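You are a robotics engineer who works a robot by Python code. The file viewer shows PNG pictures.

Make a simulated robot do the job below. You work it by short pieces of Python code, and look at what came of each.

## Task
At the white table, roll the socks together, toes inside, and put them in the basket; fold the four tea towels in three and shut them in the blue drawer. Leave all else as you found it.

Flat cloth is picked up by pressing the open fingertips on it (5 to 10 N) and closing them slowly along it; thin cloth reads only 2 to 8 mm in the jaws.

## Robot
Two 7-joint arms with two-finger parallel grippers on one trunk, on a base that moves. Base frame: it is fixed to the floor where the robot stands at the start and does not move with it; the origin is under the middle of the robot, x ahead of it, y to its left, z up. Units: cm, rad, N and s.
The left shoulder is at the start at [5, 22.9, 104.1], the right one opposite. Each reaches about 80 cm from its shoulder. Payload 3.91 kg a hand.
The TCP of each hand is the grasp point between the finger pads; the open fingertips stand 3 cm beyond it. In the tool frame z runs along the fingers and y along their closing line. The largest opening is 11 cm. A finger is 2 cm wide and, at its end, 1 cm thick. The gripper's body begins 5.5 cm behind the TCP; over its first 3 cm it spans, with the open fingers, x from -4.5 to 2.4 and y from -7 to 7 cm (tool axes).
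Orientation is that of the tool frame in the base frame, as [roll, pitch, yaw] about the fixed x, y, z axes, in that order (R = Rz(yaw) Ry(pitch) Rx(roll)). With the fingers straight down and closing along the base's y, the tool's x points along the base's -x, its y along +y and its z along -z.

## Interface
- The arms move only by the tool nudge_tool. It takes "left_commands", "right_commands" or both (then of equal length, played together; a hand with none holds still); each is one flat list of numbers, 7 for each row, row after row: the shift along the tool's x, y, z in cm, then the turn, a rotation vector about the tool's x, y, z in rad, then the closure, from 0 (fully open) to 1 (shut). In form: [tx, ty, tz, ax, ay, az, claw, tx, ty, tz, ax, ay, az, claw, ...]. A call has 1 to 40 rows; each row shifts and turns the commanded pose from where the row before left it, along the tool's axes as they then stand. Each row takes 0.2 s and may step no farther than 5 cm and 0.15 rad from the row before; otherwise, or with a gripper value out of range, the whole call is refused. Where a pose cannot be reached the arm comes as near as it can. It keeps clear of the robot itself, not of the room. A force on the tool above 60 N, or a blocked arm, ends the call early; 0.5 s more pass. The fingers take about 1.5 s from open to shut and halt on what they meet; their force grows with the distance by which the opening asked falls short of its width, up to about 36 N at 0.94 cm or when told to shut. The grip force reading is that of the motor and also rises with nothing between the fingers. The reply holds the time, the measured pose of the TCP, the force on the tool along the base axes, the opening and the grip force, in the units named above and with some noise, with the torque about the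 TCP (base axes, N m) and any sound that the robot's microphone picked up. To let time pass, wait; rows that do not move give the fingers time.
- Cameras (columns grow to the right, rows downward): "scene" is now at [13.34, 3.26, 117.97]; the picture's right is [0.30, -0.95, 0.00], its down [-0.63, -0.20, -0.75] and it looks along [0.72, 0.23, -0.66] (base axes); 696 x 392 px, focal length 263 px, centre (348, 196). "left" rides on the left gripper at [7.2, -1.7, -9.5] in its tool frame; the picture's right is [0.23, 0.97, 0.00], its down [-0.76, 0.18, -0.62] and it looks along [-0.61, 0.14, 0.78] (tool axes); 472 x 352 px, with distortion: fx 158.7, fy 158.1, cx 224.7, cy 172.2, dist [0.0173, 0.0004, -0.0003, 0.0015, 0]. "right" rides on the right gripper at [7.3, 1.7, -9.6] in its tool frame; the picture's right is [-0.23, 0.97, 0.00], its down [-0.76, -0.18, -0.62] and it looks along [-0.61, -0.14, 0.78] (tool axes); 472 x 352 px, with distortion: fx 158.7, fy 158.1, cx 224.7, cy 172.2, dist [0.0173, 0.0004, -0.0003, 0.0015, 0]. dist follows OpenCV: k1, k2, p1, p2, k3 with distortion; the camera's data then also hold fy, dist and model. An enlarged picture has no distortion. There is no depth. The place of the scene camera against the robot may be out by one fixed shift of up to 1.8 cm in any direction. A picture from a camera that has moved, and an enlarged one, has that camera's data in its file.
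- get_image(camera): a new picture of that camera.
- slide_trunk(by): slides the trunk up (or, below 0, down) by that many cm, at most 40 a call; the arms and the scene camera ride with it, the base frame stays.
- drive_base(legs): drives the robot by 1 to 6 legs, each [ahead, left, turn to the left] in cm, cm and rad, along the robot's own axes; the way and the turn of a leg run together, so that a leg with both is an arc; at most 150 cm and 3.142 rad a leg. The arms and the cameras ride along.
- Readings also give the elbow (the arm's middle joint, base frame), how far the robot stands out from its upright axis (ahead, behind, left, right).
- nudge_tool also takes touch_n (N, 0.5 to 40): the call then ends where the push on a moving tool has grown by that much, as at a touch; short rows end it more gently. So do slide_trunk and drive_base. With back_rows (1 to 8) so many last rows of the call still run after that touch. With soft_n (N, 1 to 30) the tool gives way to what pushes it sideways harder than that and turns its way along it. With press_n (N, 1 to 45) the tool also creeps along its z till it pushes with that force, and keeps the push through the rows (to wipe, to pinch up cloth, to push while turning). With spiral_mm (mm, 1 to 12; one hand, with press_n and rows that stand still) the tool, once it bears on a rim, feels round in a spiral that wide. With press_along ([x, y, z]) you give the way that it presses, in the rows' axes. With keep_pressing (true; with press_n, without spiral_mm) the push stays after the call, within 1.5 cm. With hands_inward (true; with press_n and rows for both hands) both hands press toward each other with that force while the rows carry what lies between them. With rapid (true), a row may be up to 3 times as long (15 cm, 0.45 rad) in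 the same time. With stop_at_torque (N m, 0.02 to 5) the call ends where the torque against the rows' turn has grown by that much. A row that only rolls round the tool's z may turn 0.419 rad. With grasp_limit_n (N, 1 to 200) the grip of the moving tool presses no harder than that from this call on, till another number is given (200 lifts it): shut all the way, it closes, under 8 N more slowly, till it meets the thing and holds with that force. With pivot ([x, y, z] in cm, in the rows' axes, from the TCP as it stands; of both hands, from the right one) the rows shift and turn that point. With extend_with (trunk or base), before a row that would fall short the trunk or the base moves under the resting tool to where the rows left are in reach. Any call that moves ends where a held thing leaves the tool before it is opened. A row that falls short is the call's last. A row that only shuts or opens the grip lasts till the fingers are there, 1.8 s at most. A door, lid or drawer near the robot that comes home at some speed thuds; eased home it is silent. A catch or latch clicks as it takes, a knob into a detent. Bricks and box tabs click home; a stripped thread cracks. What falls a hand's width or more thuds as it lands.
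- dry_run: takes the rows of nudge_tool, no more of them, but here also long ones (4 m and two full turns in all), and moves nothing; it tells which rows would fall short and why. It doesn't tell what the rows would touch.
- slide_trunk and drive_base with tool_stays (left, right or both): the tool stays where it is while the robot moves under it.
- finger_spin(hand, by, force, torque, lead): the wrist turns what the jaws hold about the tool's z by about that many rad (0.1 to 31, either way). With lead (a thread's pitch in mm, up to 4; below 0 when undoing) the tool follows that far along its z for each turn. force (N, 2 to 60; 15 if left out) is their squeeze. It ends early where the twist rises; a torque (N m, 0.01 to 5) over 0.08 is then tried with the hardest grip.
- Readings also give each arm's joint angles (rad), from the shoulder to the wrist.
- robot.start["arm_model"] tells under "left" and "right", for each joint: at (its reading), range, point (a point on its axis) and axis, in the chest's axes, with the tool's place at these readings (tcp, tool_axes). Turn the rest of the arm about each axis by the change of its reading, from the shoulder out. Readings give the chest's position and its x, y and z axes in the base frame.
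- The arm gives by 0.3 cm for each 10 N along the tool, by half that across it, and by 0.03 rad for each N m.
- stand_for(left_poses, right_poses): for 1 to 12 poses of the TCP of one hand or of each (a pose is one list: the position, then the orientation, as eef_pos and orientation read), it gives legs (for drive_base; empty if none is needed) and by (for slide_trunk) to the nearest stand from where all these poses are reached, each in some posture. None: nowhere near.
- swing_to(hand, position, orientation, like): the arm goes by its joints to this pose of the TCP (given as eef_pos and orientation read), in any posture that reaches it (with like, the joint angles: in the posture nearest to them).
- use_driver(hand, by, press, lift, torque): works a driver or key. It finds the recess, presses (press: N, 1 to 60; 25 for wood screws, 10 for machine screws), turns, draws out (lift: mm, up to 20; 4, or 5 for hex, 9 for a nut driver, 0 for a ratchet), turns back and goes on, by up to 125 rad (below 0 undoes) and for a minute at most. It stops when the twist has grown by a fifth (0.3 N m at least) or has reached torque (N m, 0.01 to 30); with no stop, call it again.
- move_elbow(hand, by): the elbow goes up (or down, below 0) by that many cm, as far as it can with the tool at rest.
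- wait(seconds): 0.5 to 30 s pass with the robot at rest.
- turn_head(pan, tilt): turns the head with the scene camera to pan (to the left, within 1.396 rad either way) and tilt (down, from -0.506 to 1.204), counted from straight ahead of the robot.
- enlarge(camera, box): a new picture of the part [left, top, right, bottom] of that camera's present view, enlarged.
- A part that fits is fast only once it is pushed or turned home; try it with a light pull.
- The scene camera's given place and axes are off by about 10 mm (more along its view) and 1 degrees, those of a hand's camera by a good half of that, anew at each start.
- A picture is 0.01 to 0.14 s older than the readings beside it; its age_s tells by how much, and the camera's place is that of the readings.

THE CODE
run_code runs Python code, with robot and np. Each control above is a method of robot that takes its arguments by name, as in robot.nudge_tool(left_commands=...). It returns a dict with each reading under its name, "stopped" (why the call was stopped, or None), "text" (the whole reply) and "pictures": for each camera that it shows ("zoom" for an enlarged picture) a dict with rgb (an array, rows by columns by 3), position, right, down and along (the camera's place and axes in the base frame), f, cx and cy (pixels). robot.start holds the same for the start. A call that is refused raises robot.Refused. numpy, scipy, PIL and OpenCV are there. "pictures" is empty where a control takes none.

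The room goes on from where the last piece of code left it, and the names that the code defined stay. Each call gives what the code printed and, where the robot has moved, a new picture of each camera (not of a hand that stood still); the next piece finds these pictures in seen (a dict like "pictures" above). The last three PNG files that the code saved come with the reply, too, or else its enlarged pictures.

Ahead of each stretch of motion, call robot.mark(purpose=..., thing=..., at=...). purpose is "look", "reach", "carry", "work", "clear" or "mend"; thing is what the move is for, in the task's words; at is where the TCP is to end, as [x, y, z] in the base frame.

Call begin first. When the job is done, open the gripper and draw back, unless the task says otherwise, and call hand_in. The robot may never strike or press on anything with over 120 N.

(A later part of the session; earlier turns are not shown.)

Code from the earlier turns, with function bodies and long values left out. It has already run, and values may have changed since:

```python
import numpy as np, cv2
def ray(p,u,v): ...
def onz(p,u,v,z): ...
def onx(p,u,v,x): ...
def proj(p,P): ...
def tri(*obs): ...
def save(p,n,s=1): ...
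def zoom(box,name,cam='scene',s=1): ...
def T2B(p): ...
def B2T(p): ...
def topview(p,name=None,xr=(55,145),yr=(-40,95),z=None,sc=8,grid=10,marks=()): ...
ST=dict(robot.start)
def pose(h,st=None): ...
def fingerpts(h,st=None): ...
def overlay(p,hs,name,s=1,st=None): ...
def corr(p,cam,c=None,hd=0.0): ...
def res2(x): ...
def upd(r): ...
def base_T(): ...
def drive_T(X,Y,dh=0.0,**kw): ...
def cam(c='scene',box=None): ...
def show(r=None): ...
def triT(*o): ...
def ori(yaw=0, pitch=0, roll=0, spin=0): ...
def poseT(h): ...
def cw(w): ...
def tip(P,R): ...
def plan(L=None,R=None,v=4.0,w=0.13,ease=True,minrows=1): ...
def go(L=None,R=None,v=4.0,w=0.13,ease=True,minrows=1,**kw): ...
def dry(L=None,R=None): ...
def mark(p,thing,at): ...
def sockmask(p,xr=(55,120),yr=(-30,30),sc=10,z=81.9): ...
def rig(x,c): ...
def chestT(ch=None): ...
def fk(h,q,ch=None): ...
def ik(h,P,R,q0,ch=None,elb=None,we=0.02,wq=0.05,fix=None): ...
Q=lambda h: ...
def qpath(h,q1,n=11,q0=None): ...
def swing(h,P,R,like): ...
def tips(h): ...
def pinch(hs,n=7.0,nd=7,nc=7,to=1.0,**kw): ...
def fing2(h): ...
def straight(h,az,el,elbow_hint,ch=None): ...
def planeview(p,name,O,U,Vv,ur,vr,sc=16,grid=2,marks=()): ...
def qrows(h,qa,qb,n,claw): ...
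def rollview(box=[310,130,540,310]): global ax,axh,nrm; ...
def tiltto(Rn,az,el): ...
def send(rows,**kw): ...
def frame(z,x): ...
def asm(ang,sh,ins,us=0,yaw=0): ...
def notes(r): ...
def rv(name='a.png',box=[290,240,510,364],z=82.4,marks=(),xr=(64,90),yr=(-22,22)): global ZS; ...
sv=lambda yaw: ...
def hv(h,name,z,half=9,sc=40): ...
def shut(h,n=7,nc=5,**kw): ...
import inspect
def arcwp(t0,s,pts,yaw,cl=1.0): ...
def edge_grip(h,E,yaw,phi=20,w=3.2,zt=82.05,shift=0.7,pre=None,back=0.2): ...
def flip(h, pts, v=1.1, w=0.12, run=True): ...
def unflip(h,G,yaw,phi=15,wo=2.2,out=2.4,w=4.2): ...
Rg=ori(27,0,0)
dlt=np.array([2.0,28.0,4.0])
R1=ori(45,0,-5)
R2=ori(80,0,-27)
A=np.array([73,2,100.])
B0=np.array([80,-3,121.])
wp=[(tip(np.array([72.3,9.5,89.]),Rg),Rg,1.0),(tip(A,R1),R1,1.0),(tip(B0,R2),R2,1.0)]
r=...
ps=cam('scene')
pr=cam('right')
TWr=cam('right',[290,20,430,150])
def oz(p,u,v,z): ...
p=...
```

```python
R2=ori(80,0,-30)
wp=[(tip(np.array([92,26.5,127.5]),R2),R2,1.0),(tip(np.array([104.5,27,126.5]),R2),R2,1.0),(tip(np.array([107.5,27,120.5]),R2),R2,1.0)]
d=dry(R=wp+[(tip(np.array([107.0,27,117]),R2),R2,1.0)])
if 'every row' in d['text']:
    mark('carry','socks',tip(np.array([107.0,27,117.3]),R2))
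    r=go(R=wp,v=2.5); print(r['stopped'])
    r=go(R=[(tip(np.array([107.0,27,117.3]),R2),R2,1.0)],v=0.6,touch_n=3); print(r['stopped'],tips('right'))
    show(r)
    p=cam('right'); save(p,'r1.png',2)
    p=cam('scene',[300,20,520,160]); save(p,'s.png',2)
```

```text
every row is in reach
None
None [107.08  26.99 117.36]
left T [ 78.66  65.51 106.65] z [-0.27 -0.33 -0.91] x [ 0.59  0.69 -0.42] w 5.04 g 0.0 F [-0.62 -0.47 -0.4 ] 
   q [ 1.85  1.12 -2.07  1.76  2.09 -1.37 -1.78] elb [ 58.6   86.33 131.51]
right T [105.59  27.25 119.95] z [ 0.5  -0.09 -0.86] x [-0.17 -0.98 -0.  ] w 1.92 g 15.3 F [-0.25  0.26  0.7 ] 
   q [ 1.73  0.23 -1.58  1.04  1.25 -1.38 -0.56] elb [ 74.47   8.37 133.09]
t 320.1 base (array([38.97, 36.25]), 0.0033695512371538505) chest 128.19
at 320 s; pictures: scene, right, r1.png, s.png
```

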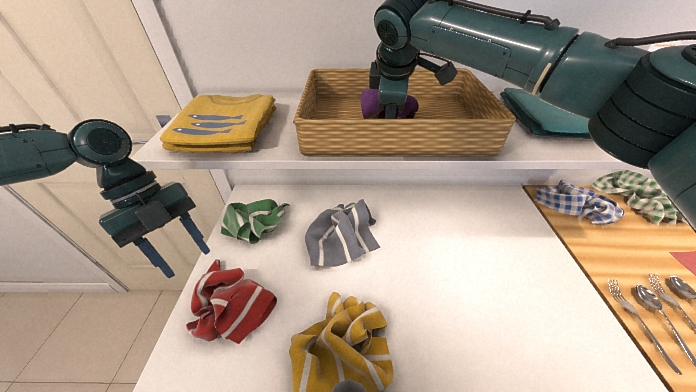

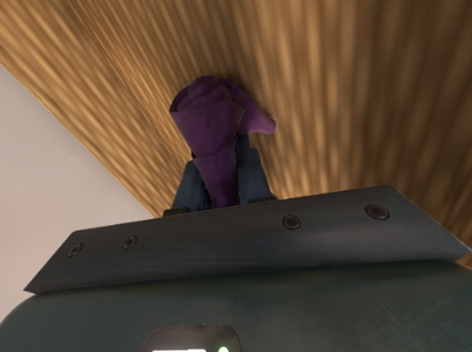

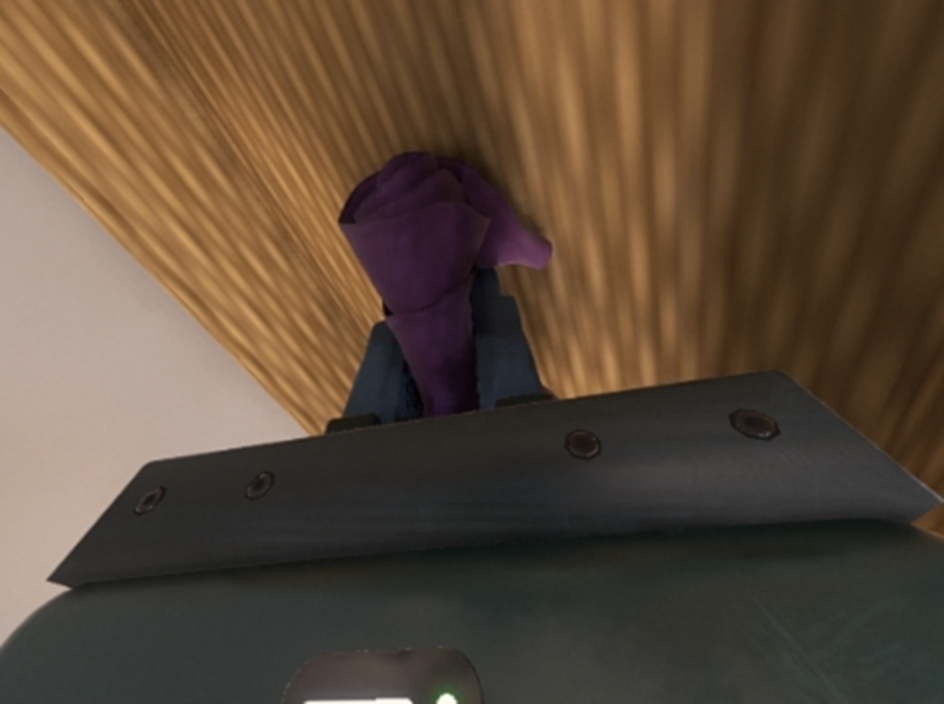

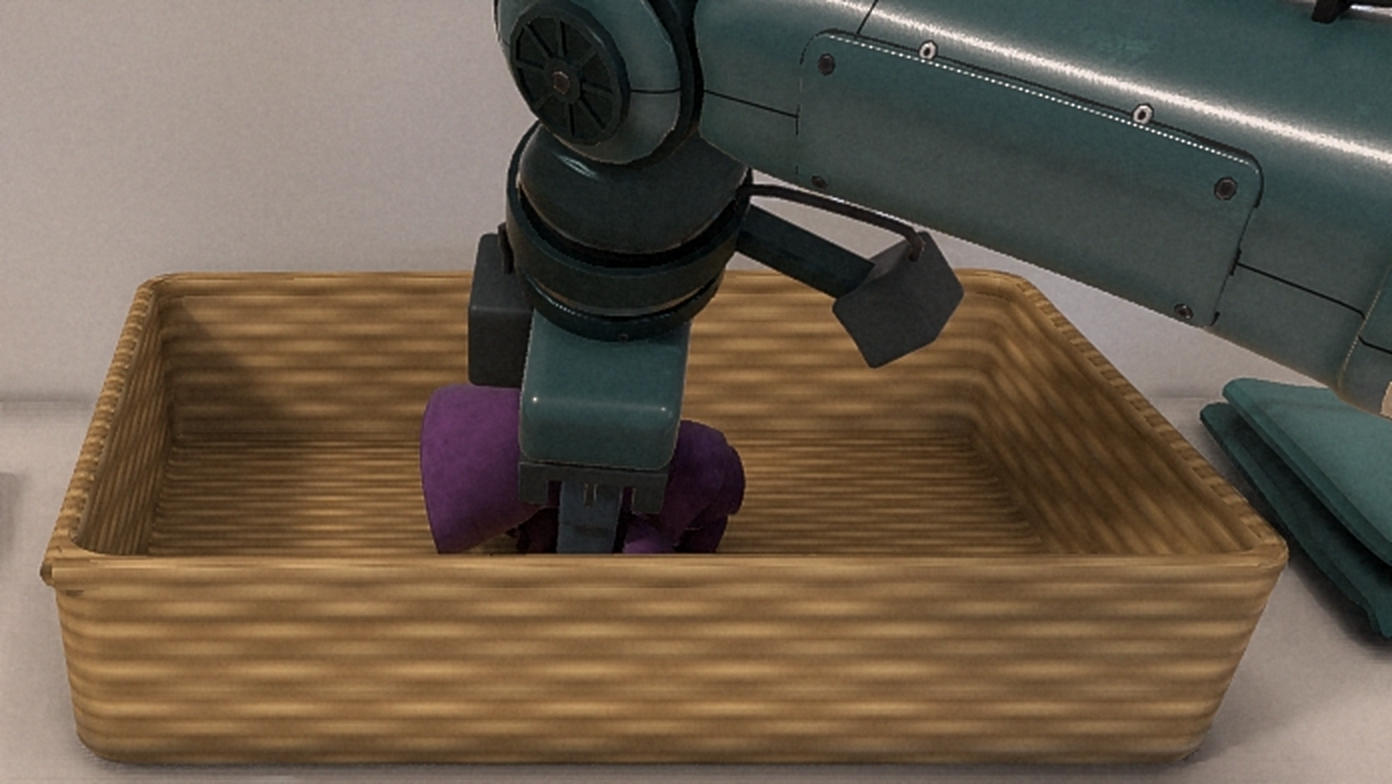

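```python
Pq=tip(np.array([107.1,26.9,118.1]),R2)
mark('clear','socks',Pq-R2[:,2]*9)
r=go(R=[(Pq,R2,cw(6.5))],minrows=7,ease=False,grasp_limit_n=200); print(r['stopped'],ST['right_width'])
p=cam('right'); save(p,'r0.png',2)
r=go(R=[(Pq-R2[:,2]*4.5,R2,cw(7)),(Pq-R2[:,2]*6+np.array([0,0,4.0]),R2,cw(7))],v=1.0); print(r['stopped'],tips('right'))
p=cam('right',[120,10,340,180]); save(p,'r1.png',2)
p=cam('scene',[330,60,460,140]); save(p,'s.png',2)
```

```text
None 6.48
None [104.15  27.39 127.31]
at 325 s; pictures: scene, right, r0.png, r1.png, s.png
```

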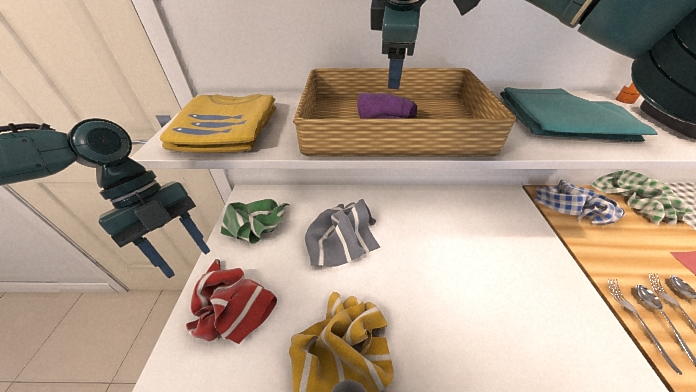

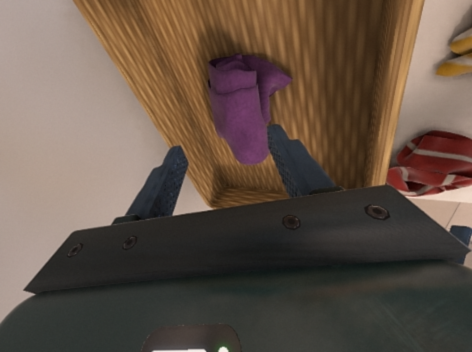

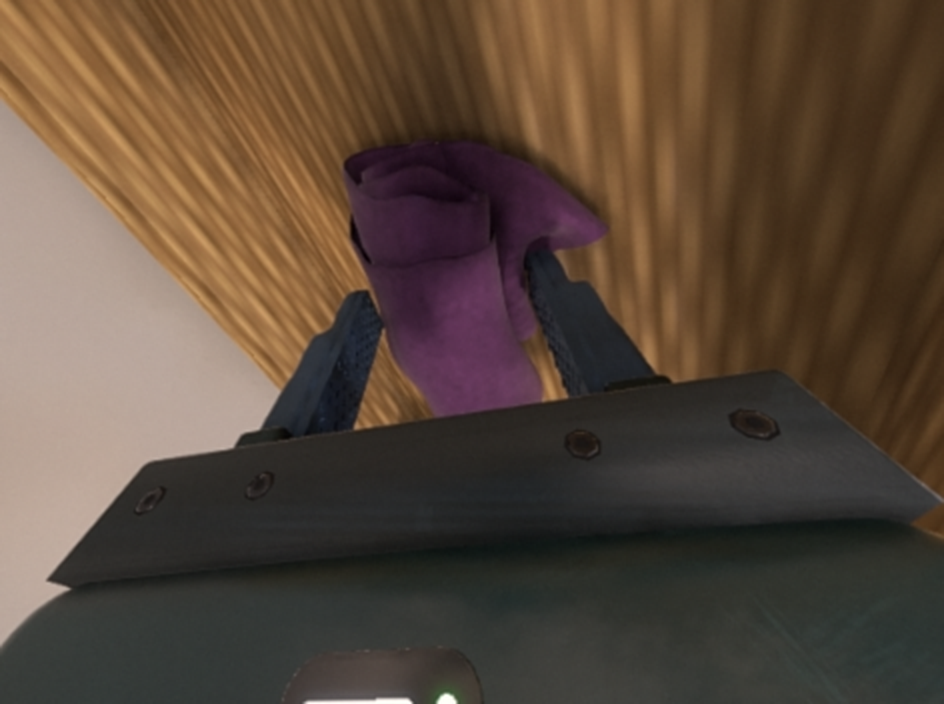

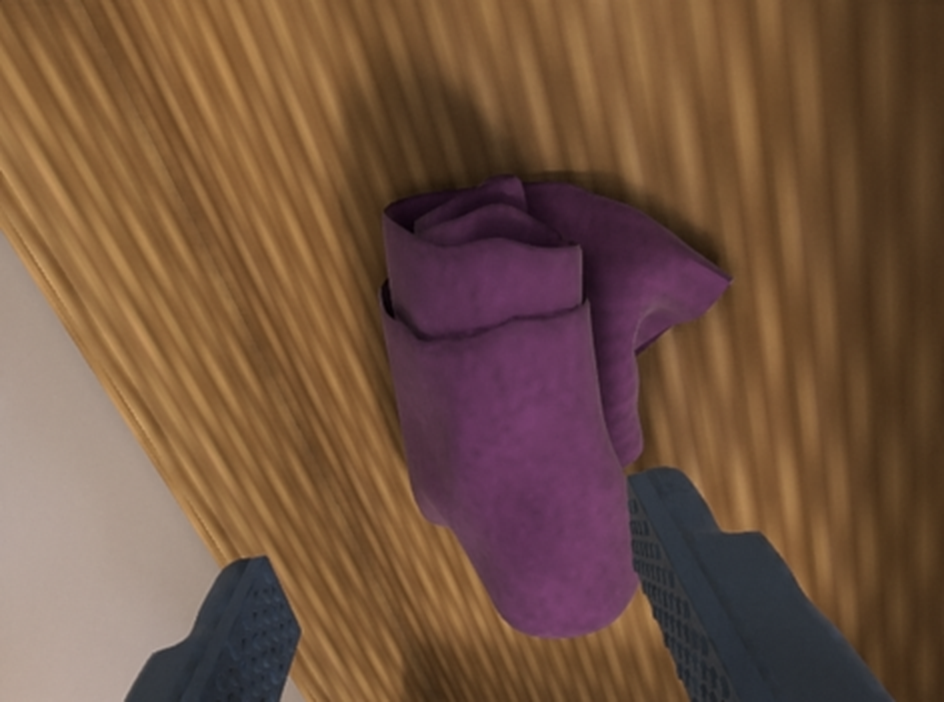

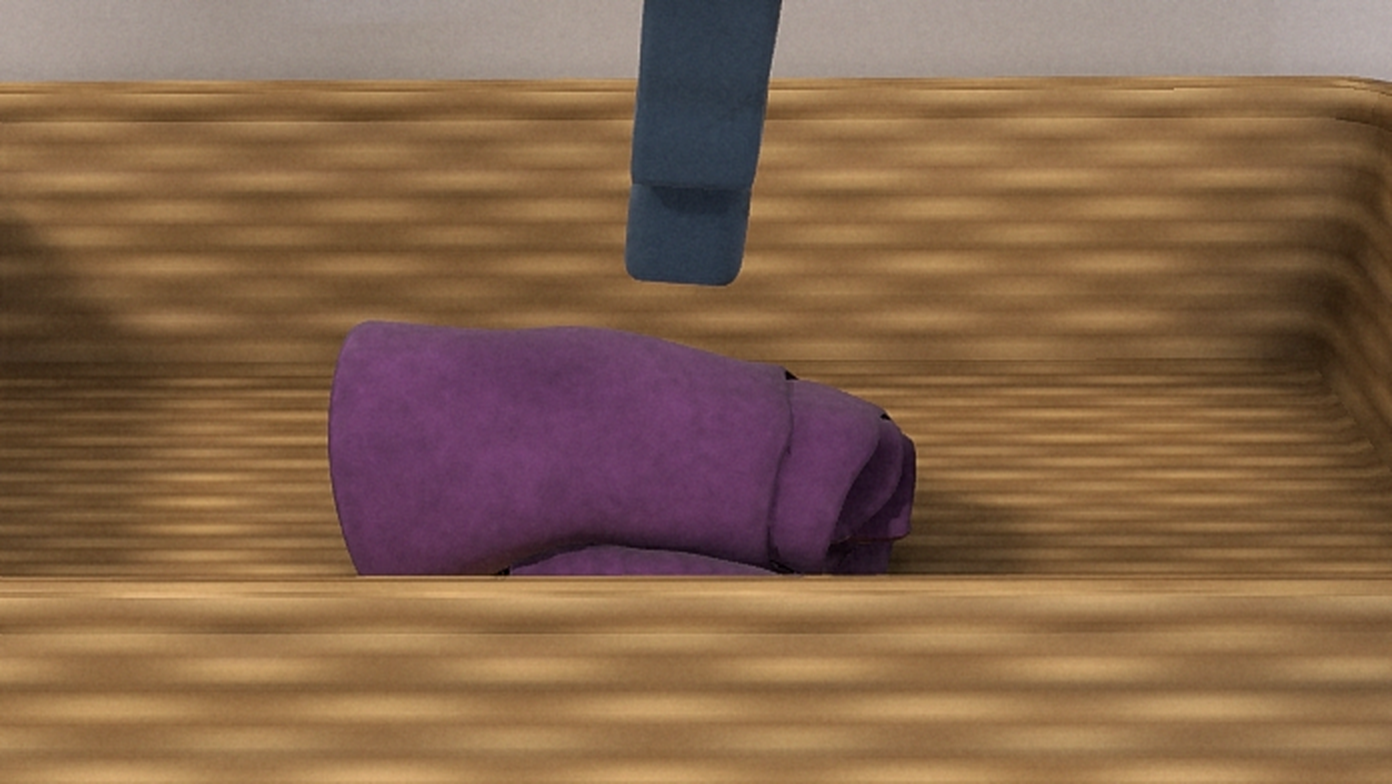

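```python
pr=cam('right',[120,10,340,180])
topview(pr,'a.png',xr=(96,118),yr=(16,40),z=115.8,sc=36,grid=2)
topview(pr,'b.png',xr=(96,118),yr=(16,40),z=118.3,sc=36,grid=2)
ps=cam('scene',[330,60,460,140])
print(triT((ps,395,188),(pr,195,151)), triT((ps,456,218),(pr,192,106)))
print(ps['rgb'].shape, pr['rgb'].shape)
```

```text
(array([110.08,  23.88, 118.96]), array([0.98, 0.98])) (array([109.57,  21.41, 118.  ]), array([0.59, 0.59]))
(392, 696, 3) (351, 472, 3)
at 325 s; pictures: a.png, b.png
```

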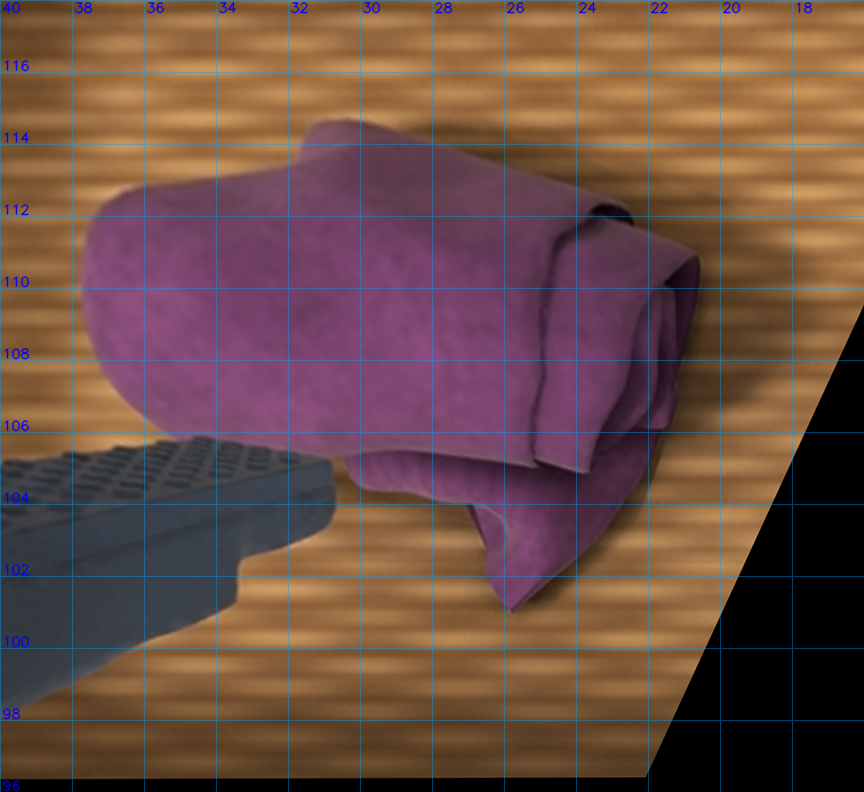

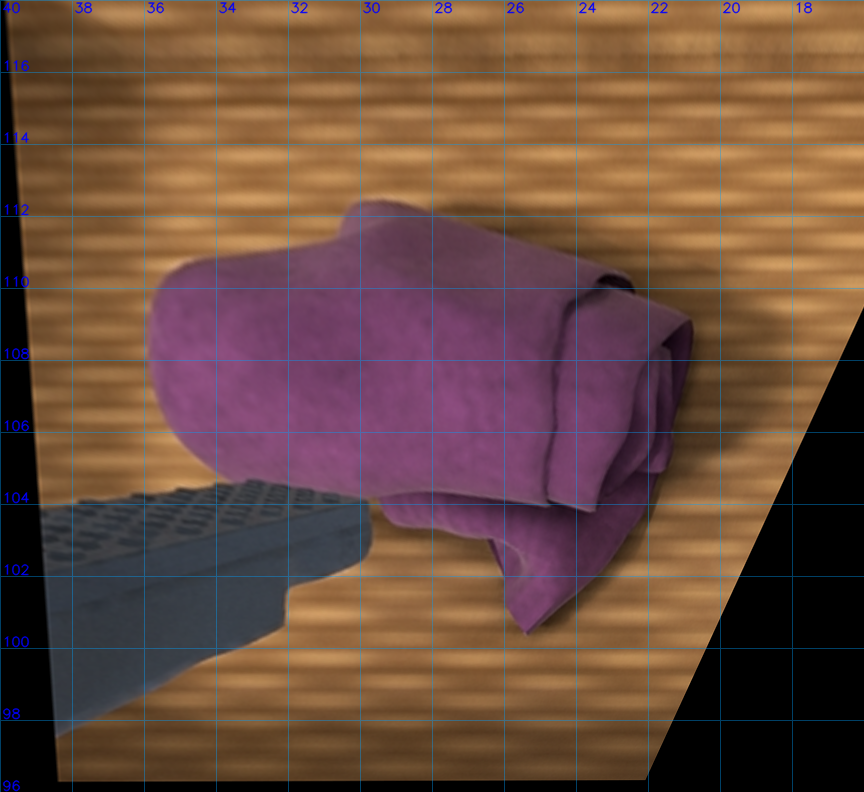

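```python
Ra=ori(80,0,-33); Rb=ori(80,0,-22)
wp=[(tip(np.array([111.0,26.0,121.5]),Ra),Ra,cw(0.5)),(tip(np.array([110.5,26.1,118.5]),Ra),Ra,cw(0.5))]
wp2=[(tip(np.array([104.8,27.0,118.4]),Rb),Rb,cw(0.5))]
d=dry(R=wp+wp2)
if 'every row' in d['text']:
    mark('reach','socks',wp[-1][0])
    r=go(R=wp,v=1.2,minrows=8); print(r['stopped'],tips('right'))
    p=cam('right'); save(p,'r0.png',2)
    mark('work','socks',wp2[-1][0])
    r=go(R=wp2,v=0.7,touch_n=6); print(r['stopped'],tips('right'))
    p=cam('right'); save(p,'r1.png',2)
    p=cam('scene',[330,60,460,140]); save(p,'s.png',2)
```

```text
every row is in reach
None [110.5   26.1  118.53]
None [104.74  27.02 118.34]
at 331 s; pictures: scene, right, r0.png, r1.png, s.png
```

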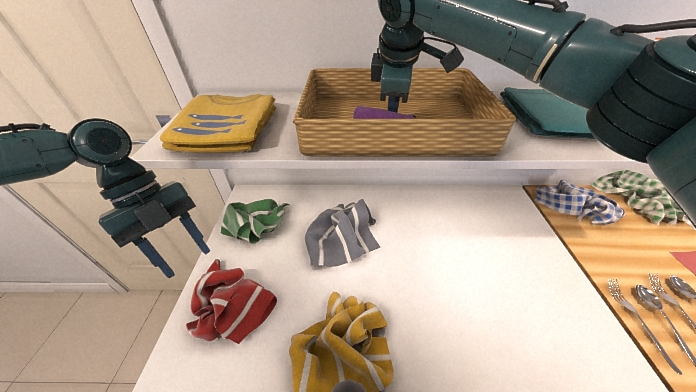

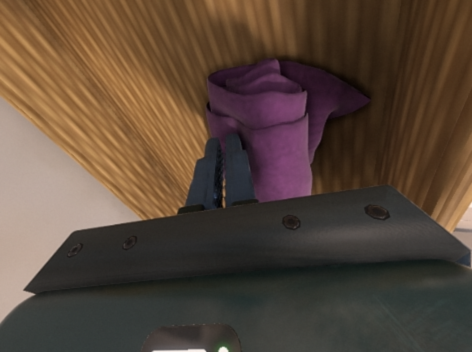

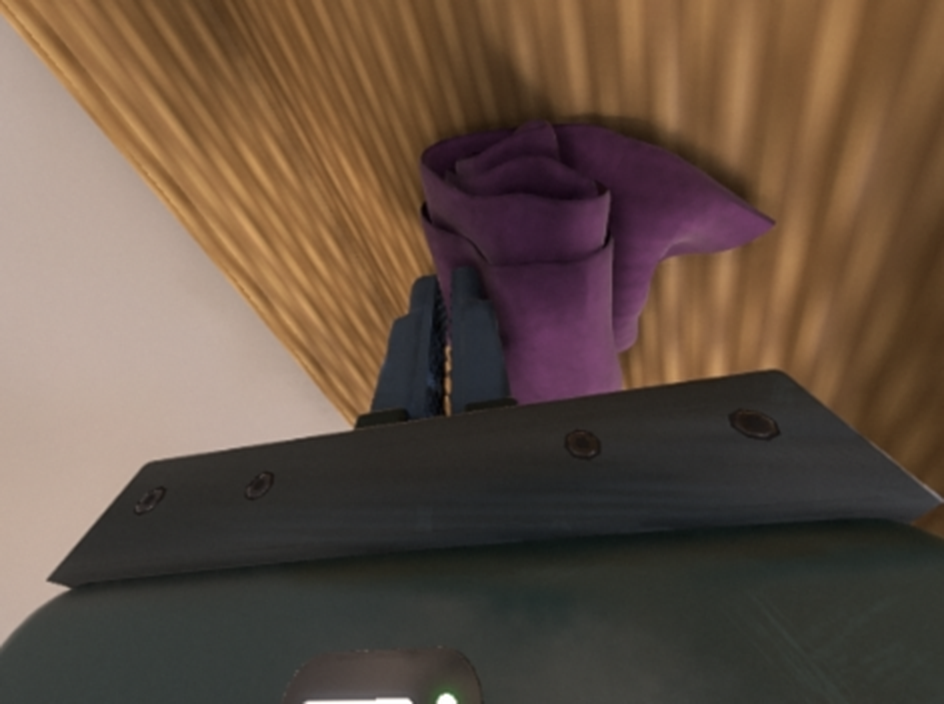

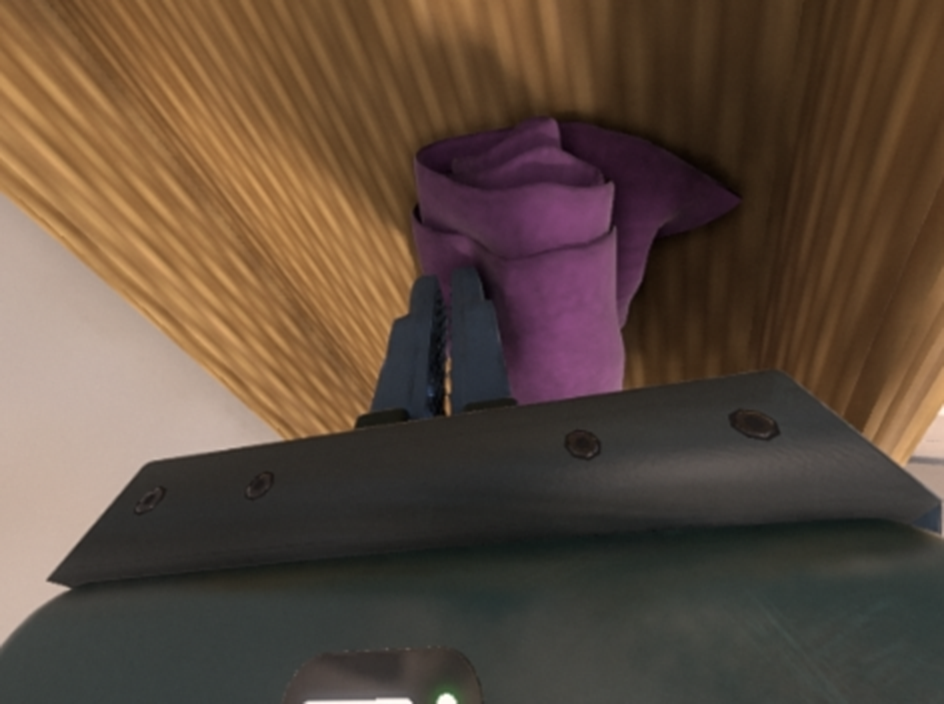

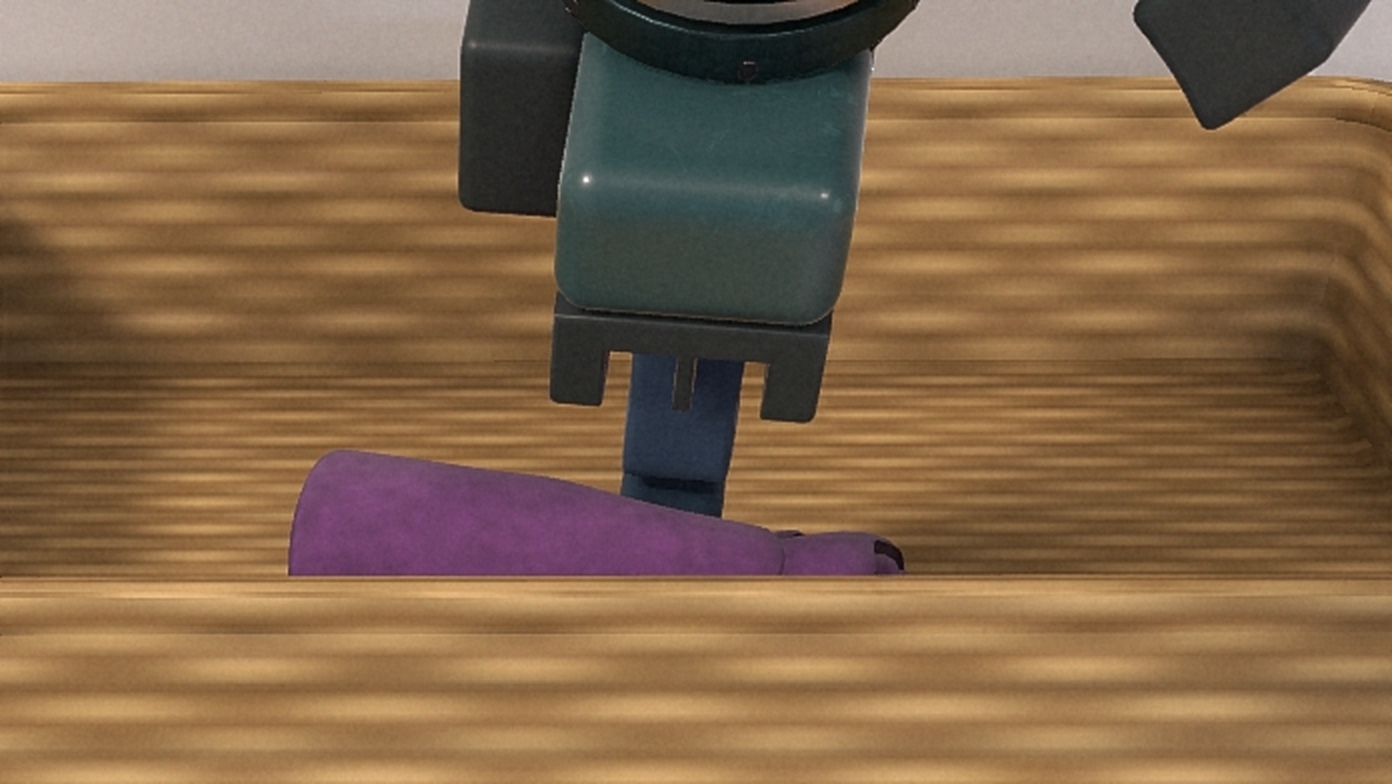

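```python
Rc_=ori(80,0,-12)
w1=[(tip(np.array([102.2,27.3,118.3]),Rc_),Rc_,cw(0.5))]
w2=[(tip(np.array([102.6,27.3,122.5]),Rc_),Rc_,cw(0.5)),(tip(np.array([99.0,26.0,128.0]),Rb),Rb,cw(3))]
d=dry(R=w1+w2)
if 'every row' in d['text']:
    mark('work','socks',w1[-1][0])
    r=go(R=w1,v=0.6,w=0.06,touch_n=4); print(r['stopped'],tips('right'))
    mark('clear','socks',w2[-1][0])
    r=go(R=w2,v=1.5); print(r['stopped'],tips('right'))
    pr=cam('right',[120,10,340,180]); save(pr,'r1.png',2)
    topview(pr,'b.png',xr=(90,112),yr=(16,40),z=117.5,sc=36,grid=2)
    p=cam('scene'); save(p,'s.png',2)
```

```text
every row is in reach
None [102.28  27.35 118.3 ]
None [ 98.92  25.97 128.03]
at 334 s; pictures: scene, right, r1.png, b.png, s.png
```

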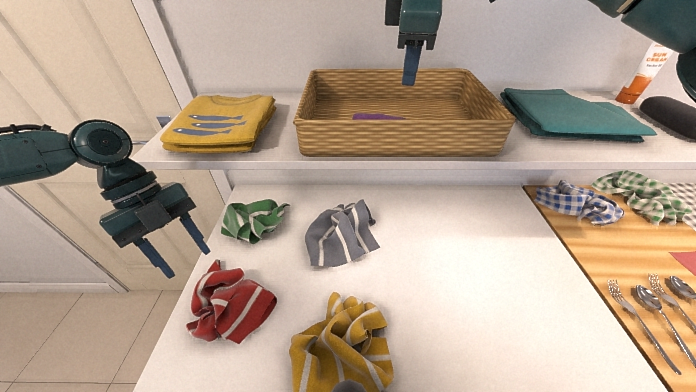

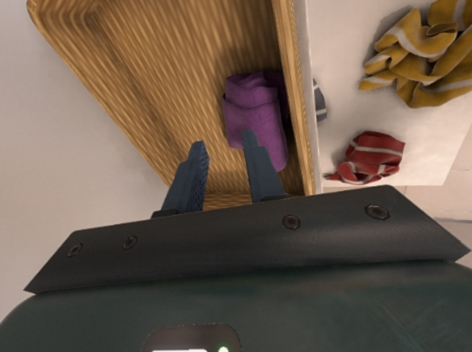

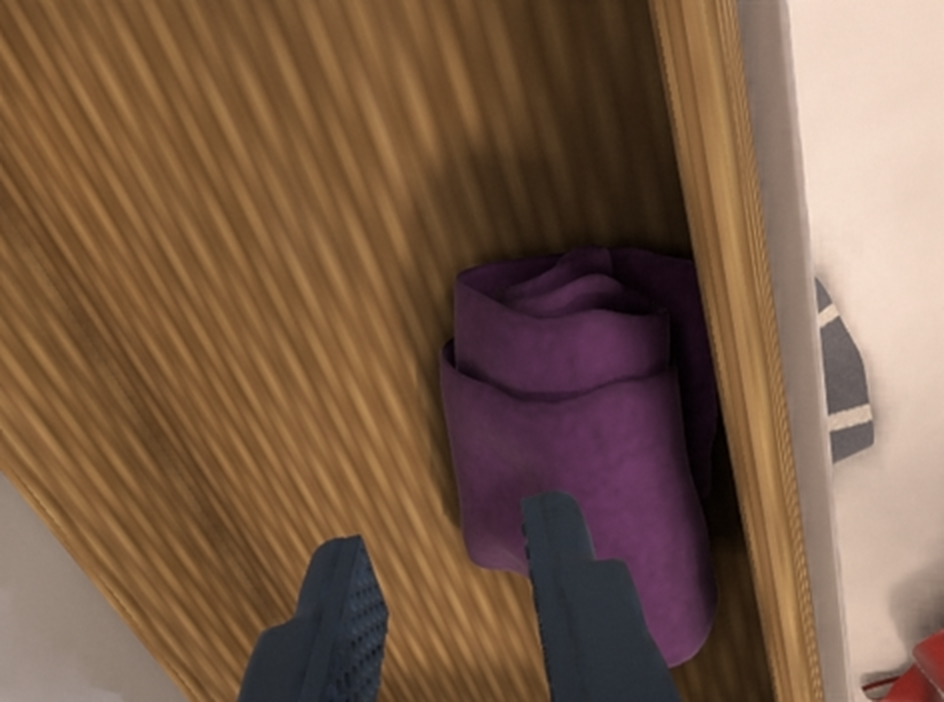

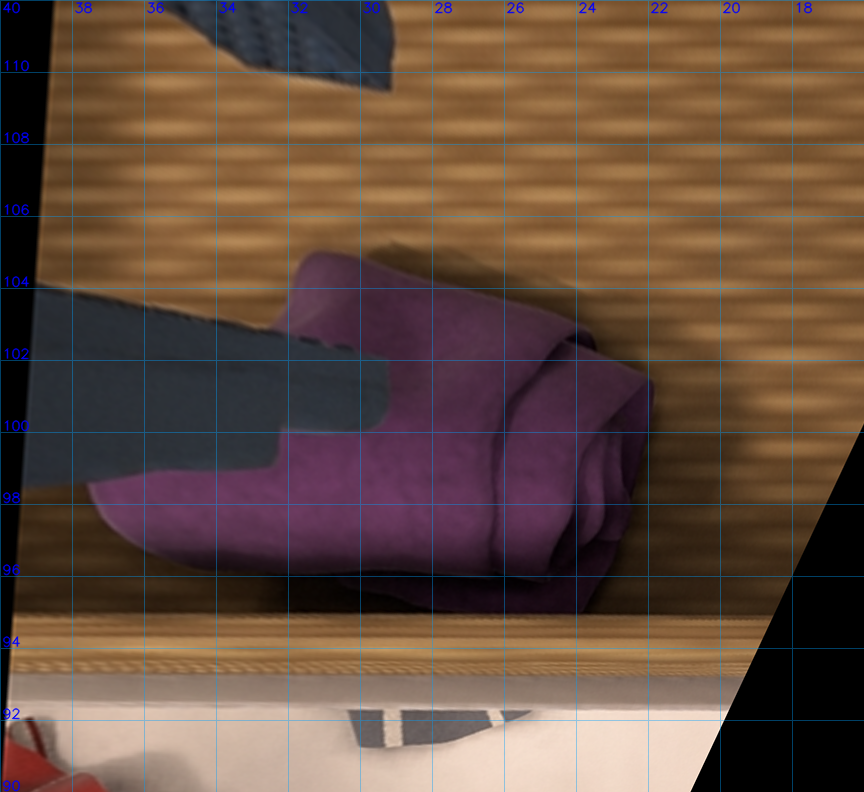

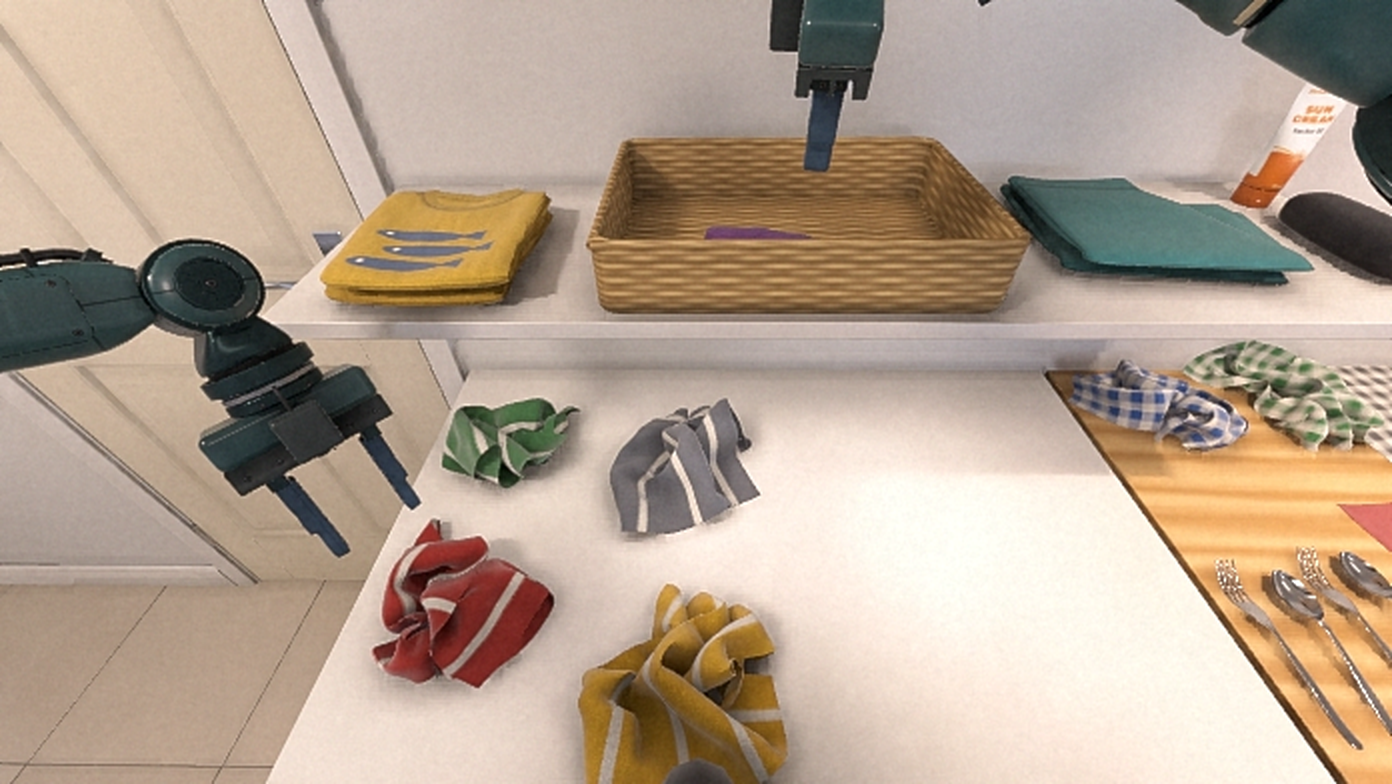

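```python
ps=cam('scene',[260,285,420,392]); save(ps,'s.png',2)
pr=cam('right',[345,0,471,115]); save(pr,'r.png',2)
save(TWr,'r_old.png',2)
```

```text
at 334 s; pictures: s.png, r.png, r_old.png
```

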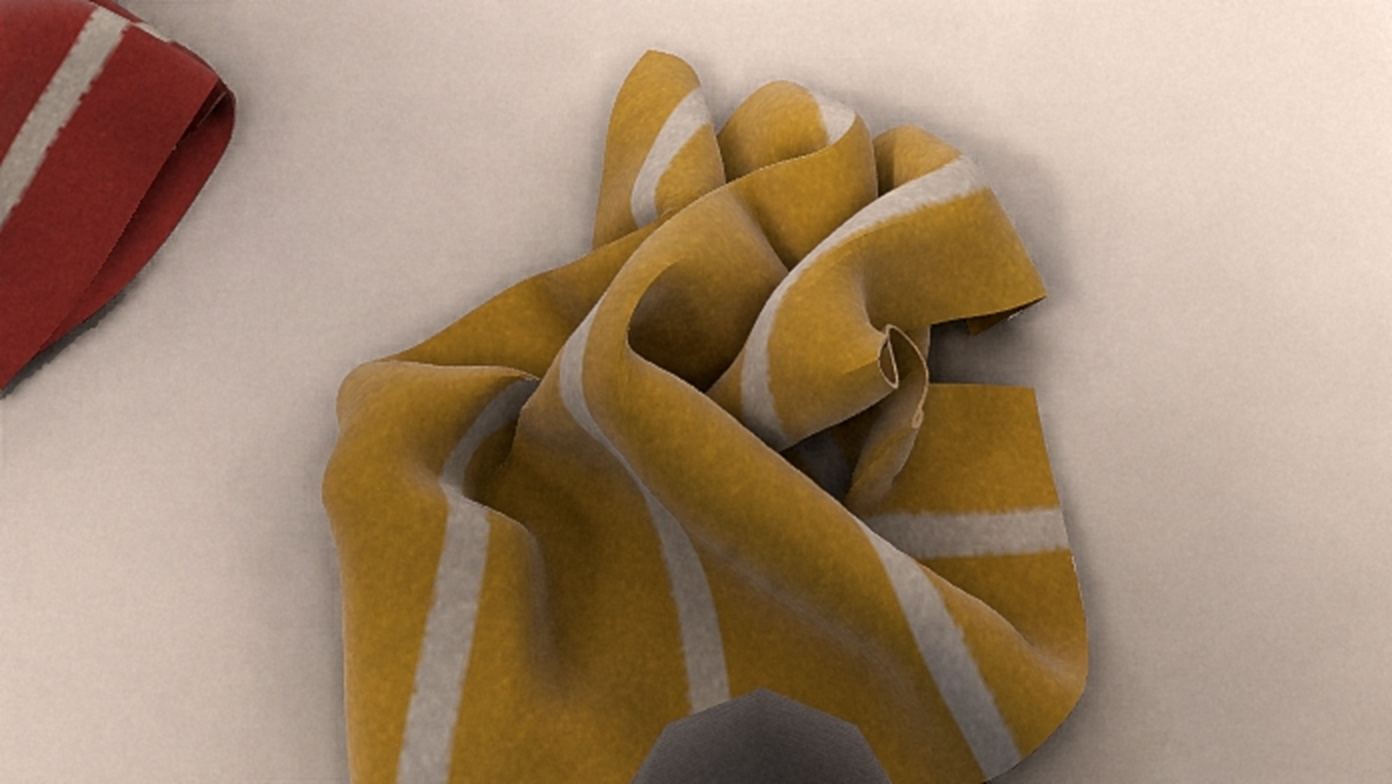

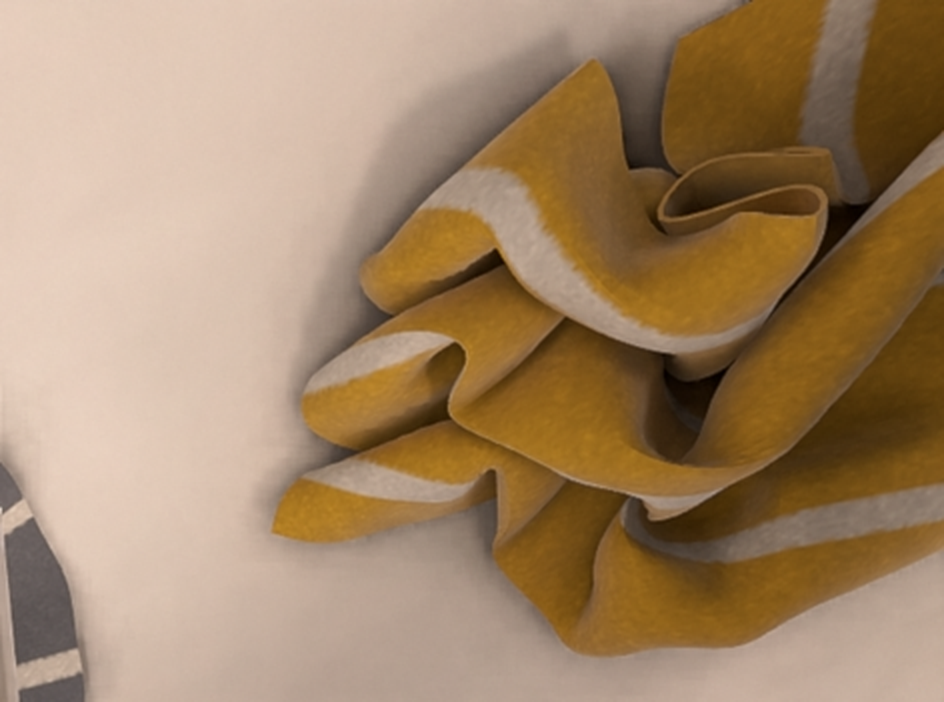

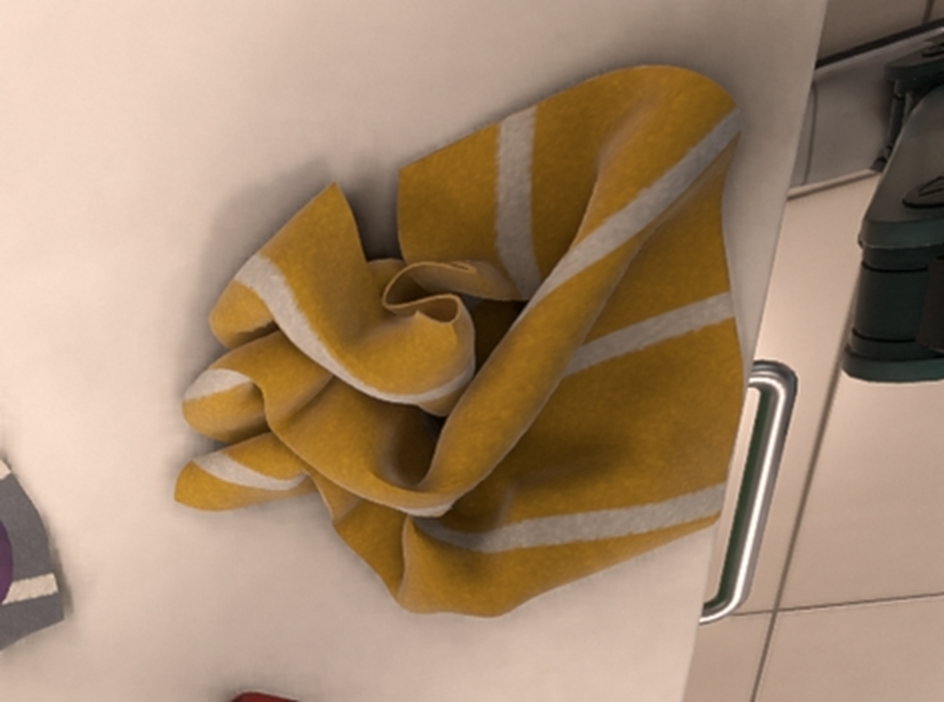

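```python
pl=cam('left',[205,105,305,175]); save(pl,'l.png',2)
pl2=cam('left',[175,0,325,100]); save(pl2,'l2.png',2)
pl3=cam('left',[320,40,471,150]); save(pl3,'l3.png',2)
```

```text
at 334 s; pictures: l.png, l2.png, l3.png
```

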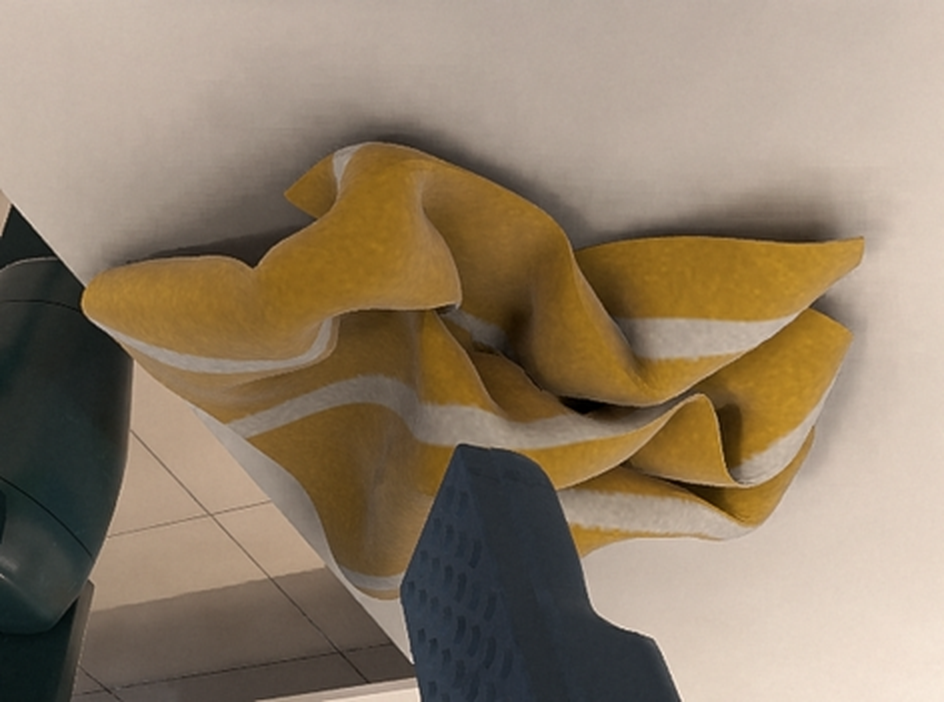

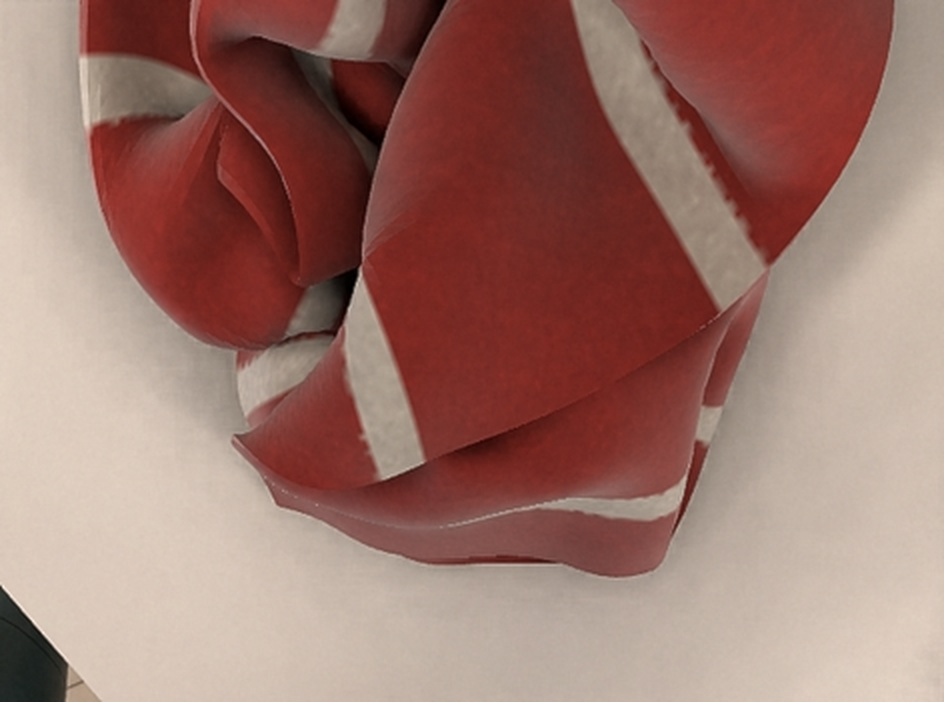

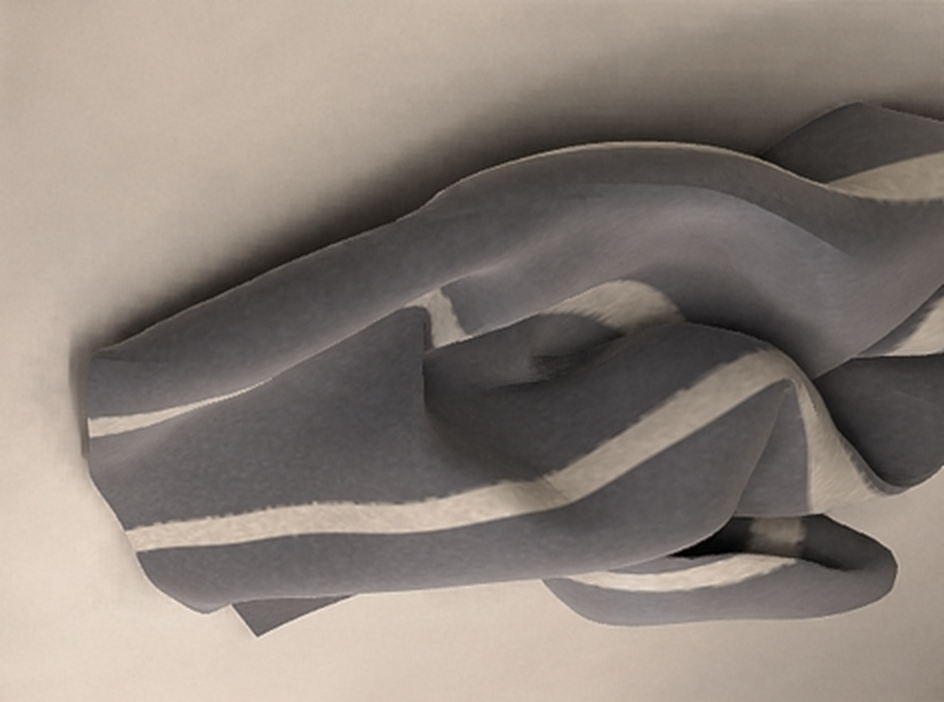

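```python
mark('reach','yellow tea towel',[72,30,98])
r=drive_T(31.5,38.0); print(r['stopped'],base_T())
upd(robot.turn_head(pan=0.0,tilt=0.85))
ps=cam('scene'); topview(ps,'t.png',xr=(56,96),yr=(20,62),z=82.0,sc=22,grid=2)
RR=ori(45,0,0); RL=ori(-45,0,0)
tr=tips('right'); tl=tips('left'); print(tr,tl)
Rm=ori(65,0,-15)
wpR=[(tip(np.array([78,27,124.]),Rm),Rm,cw(3)),(tip(np.array([73,29,105.]),RR),RR,cw(3)),(tip(np.array([72.5,30.5,92.]),RR),RR,cw(3))]
Rl1=ori(-100,15,0); Rl2=ori(-70,5,0)
wpL=[(tip(np.array([70,63,104.]),Rl1),Rl1,cw(4)),(tip(np.array([69,62,102.]),Rl2),Rl2,cw(4)),(tip(np.array([68,60,100.]),RL),RL,cw(4))]
d=dry(L=wpL,R=wpR)
```

```text
None (array([31.76, 38.32]), 0.0033695512371538505)
[ 91.44  27.49 127.92] [ 70.52  66.14 103.92]
every row is in reach
at 337 s; pictures: scene, right, left, t.png
```

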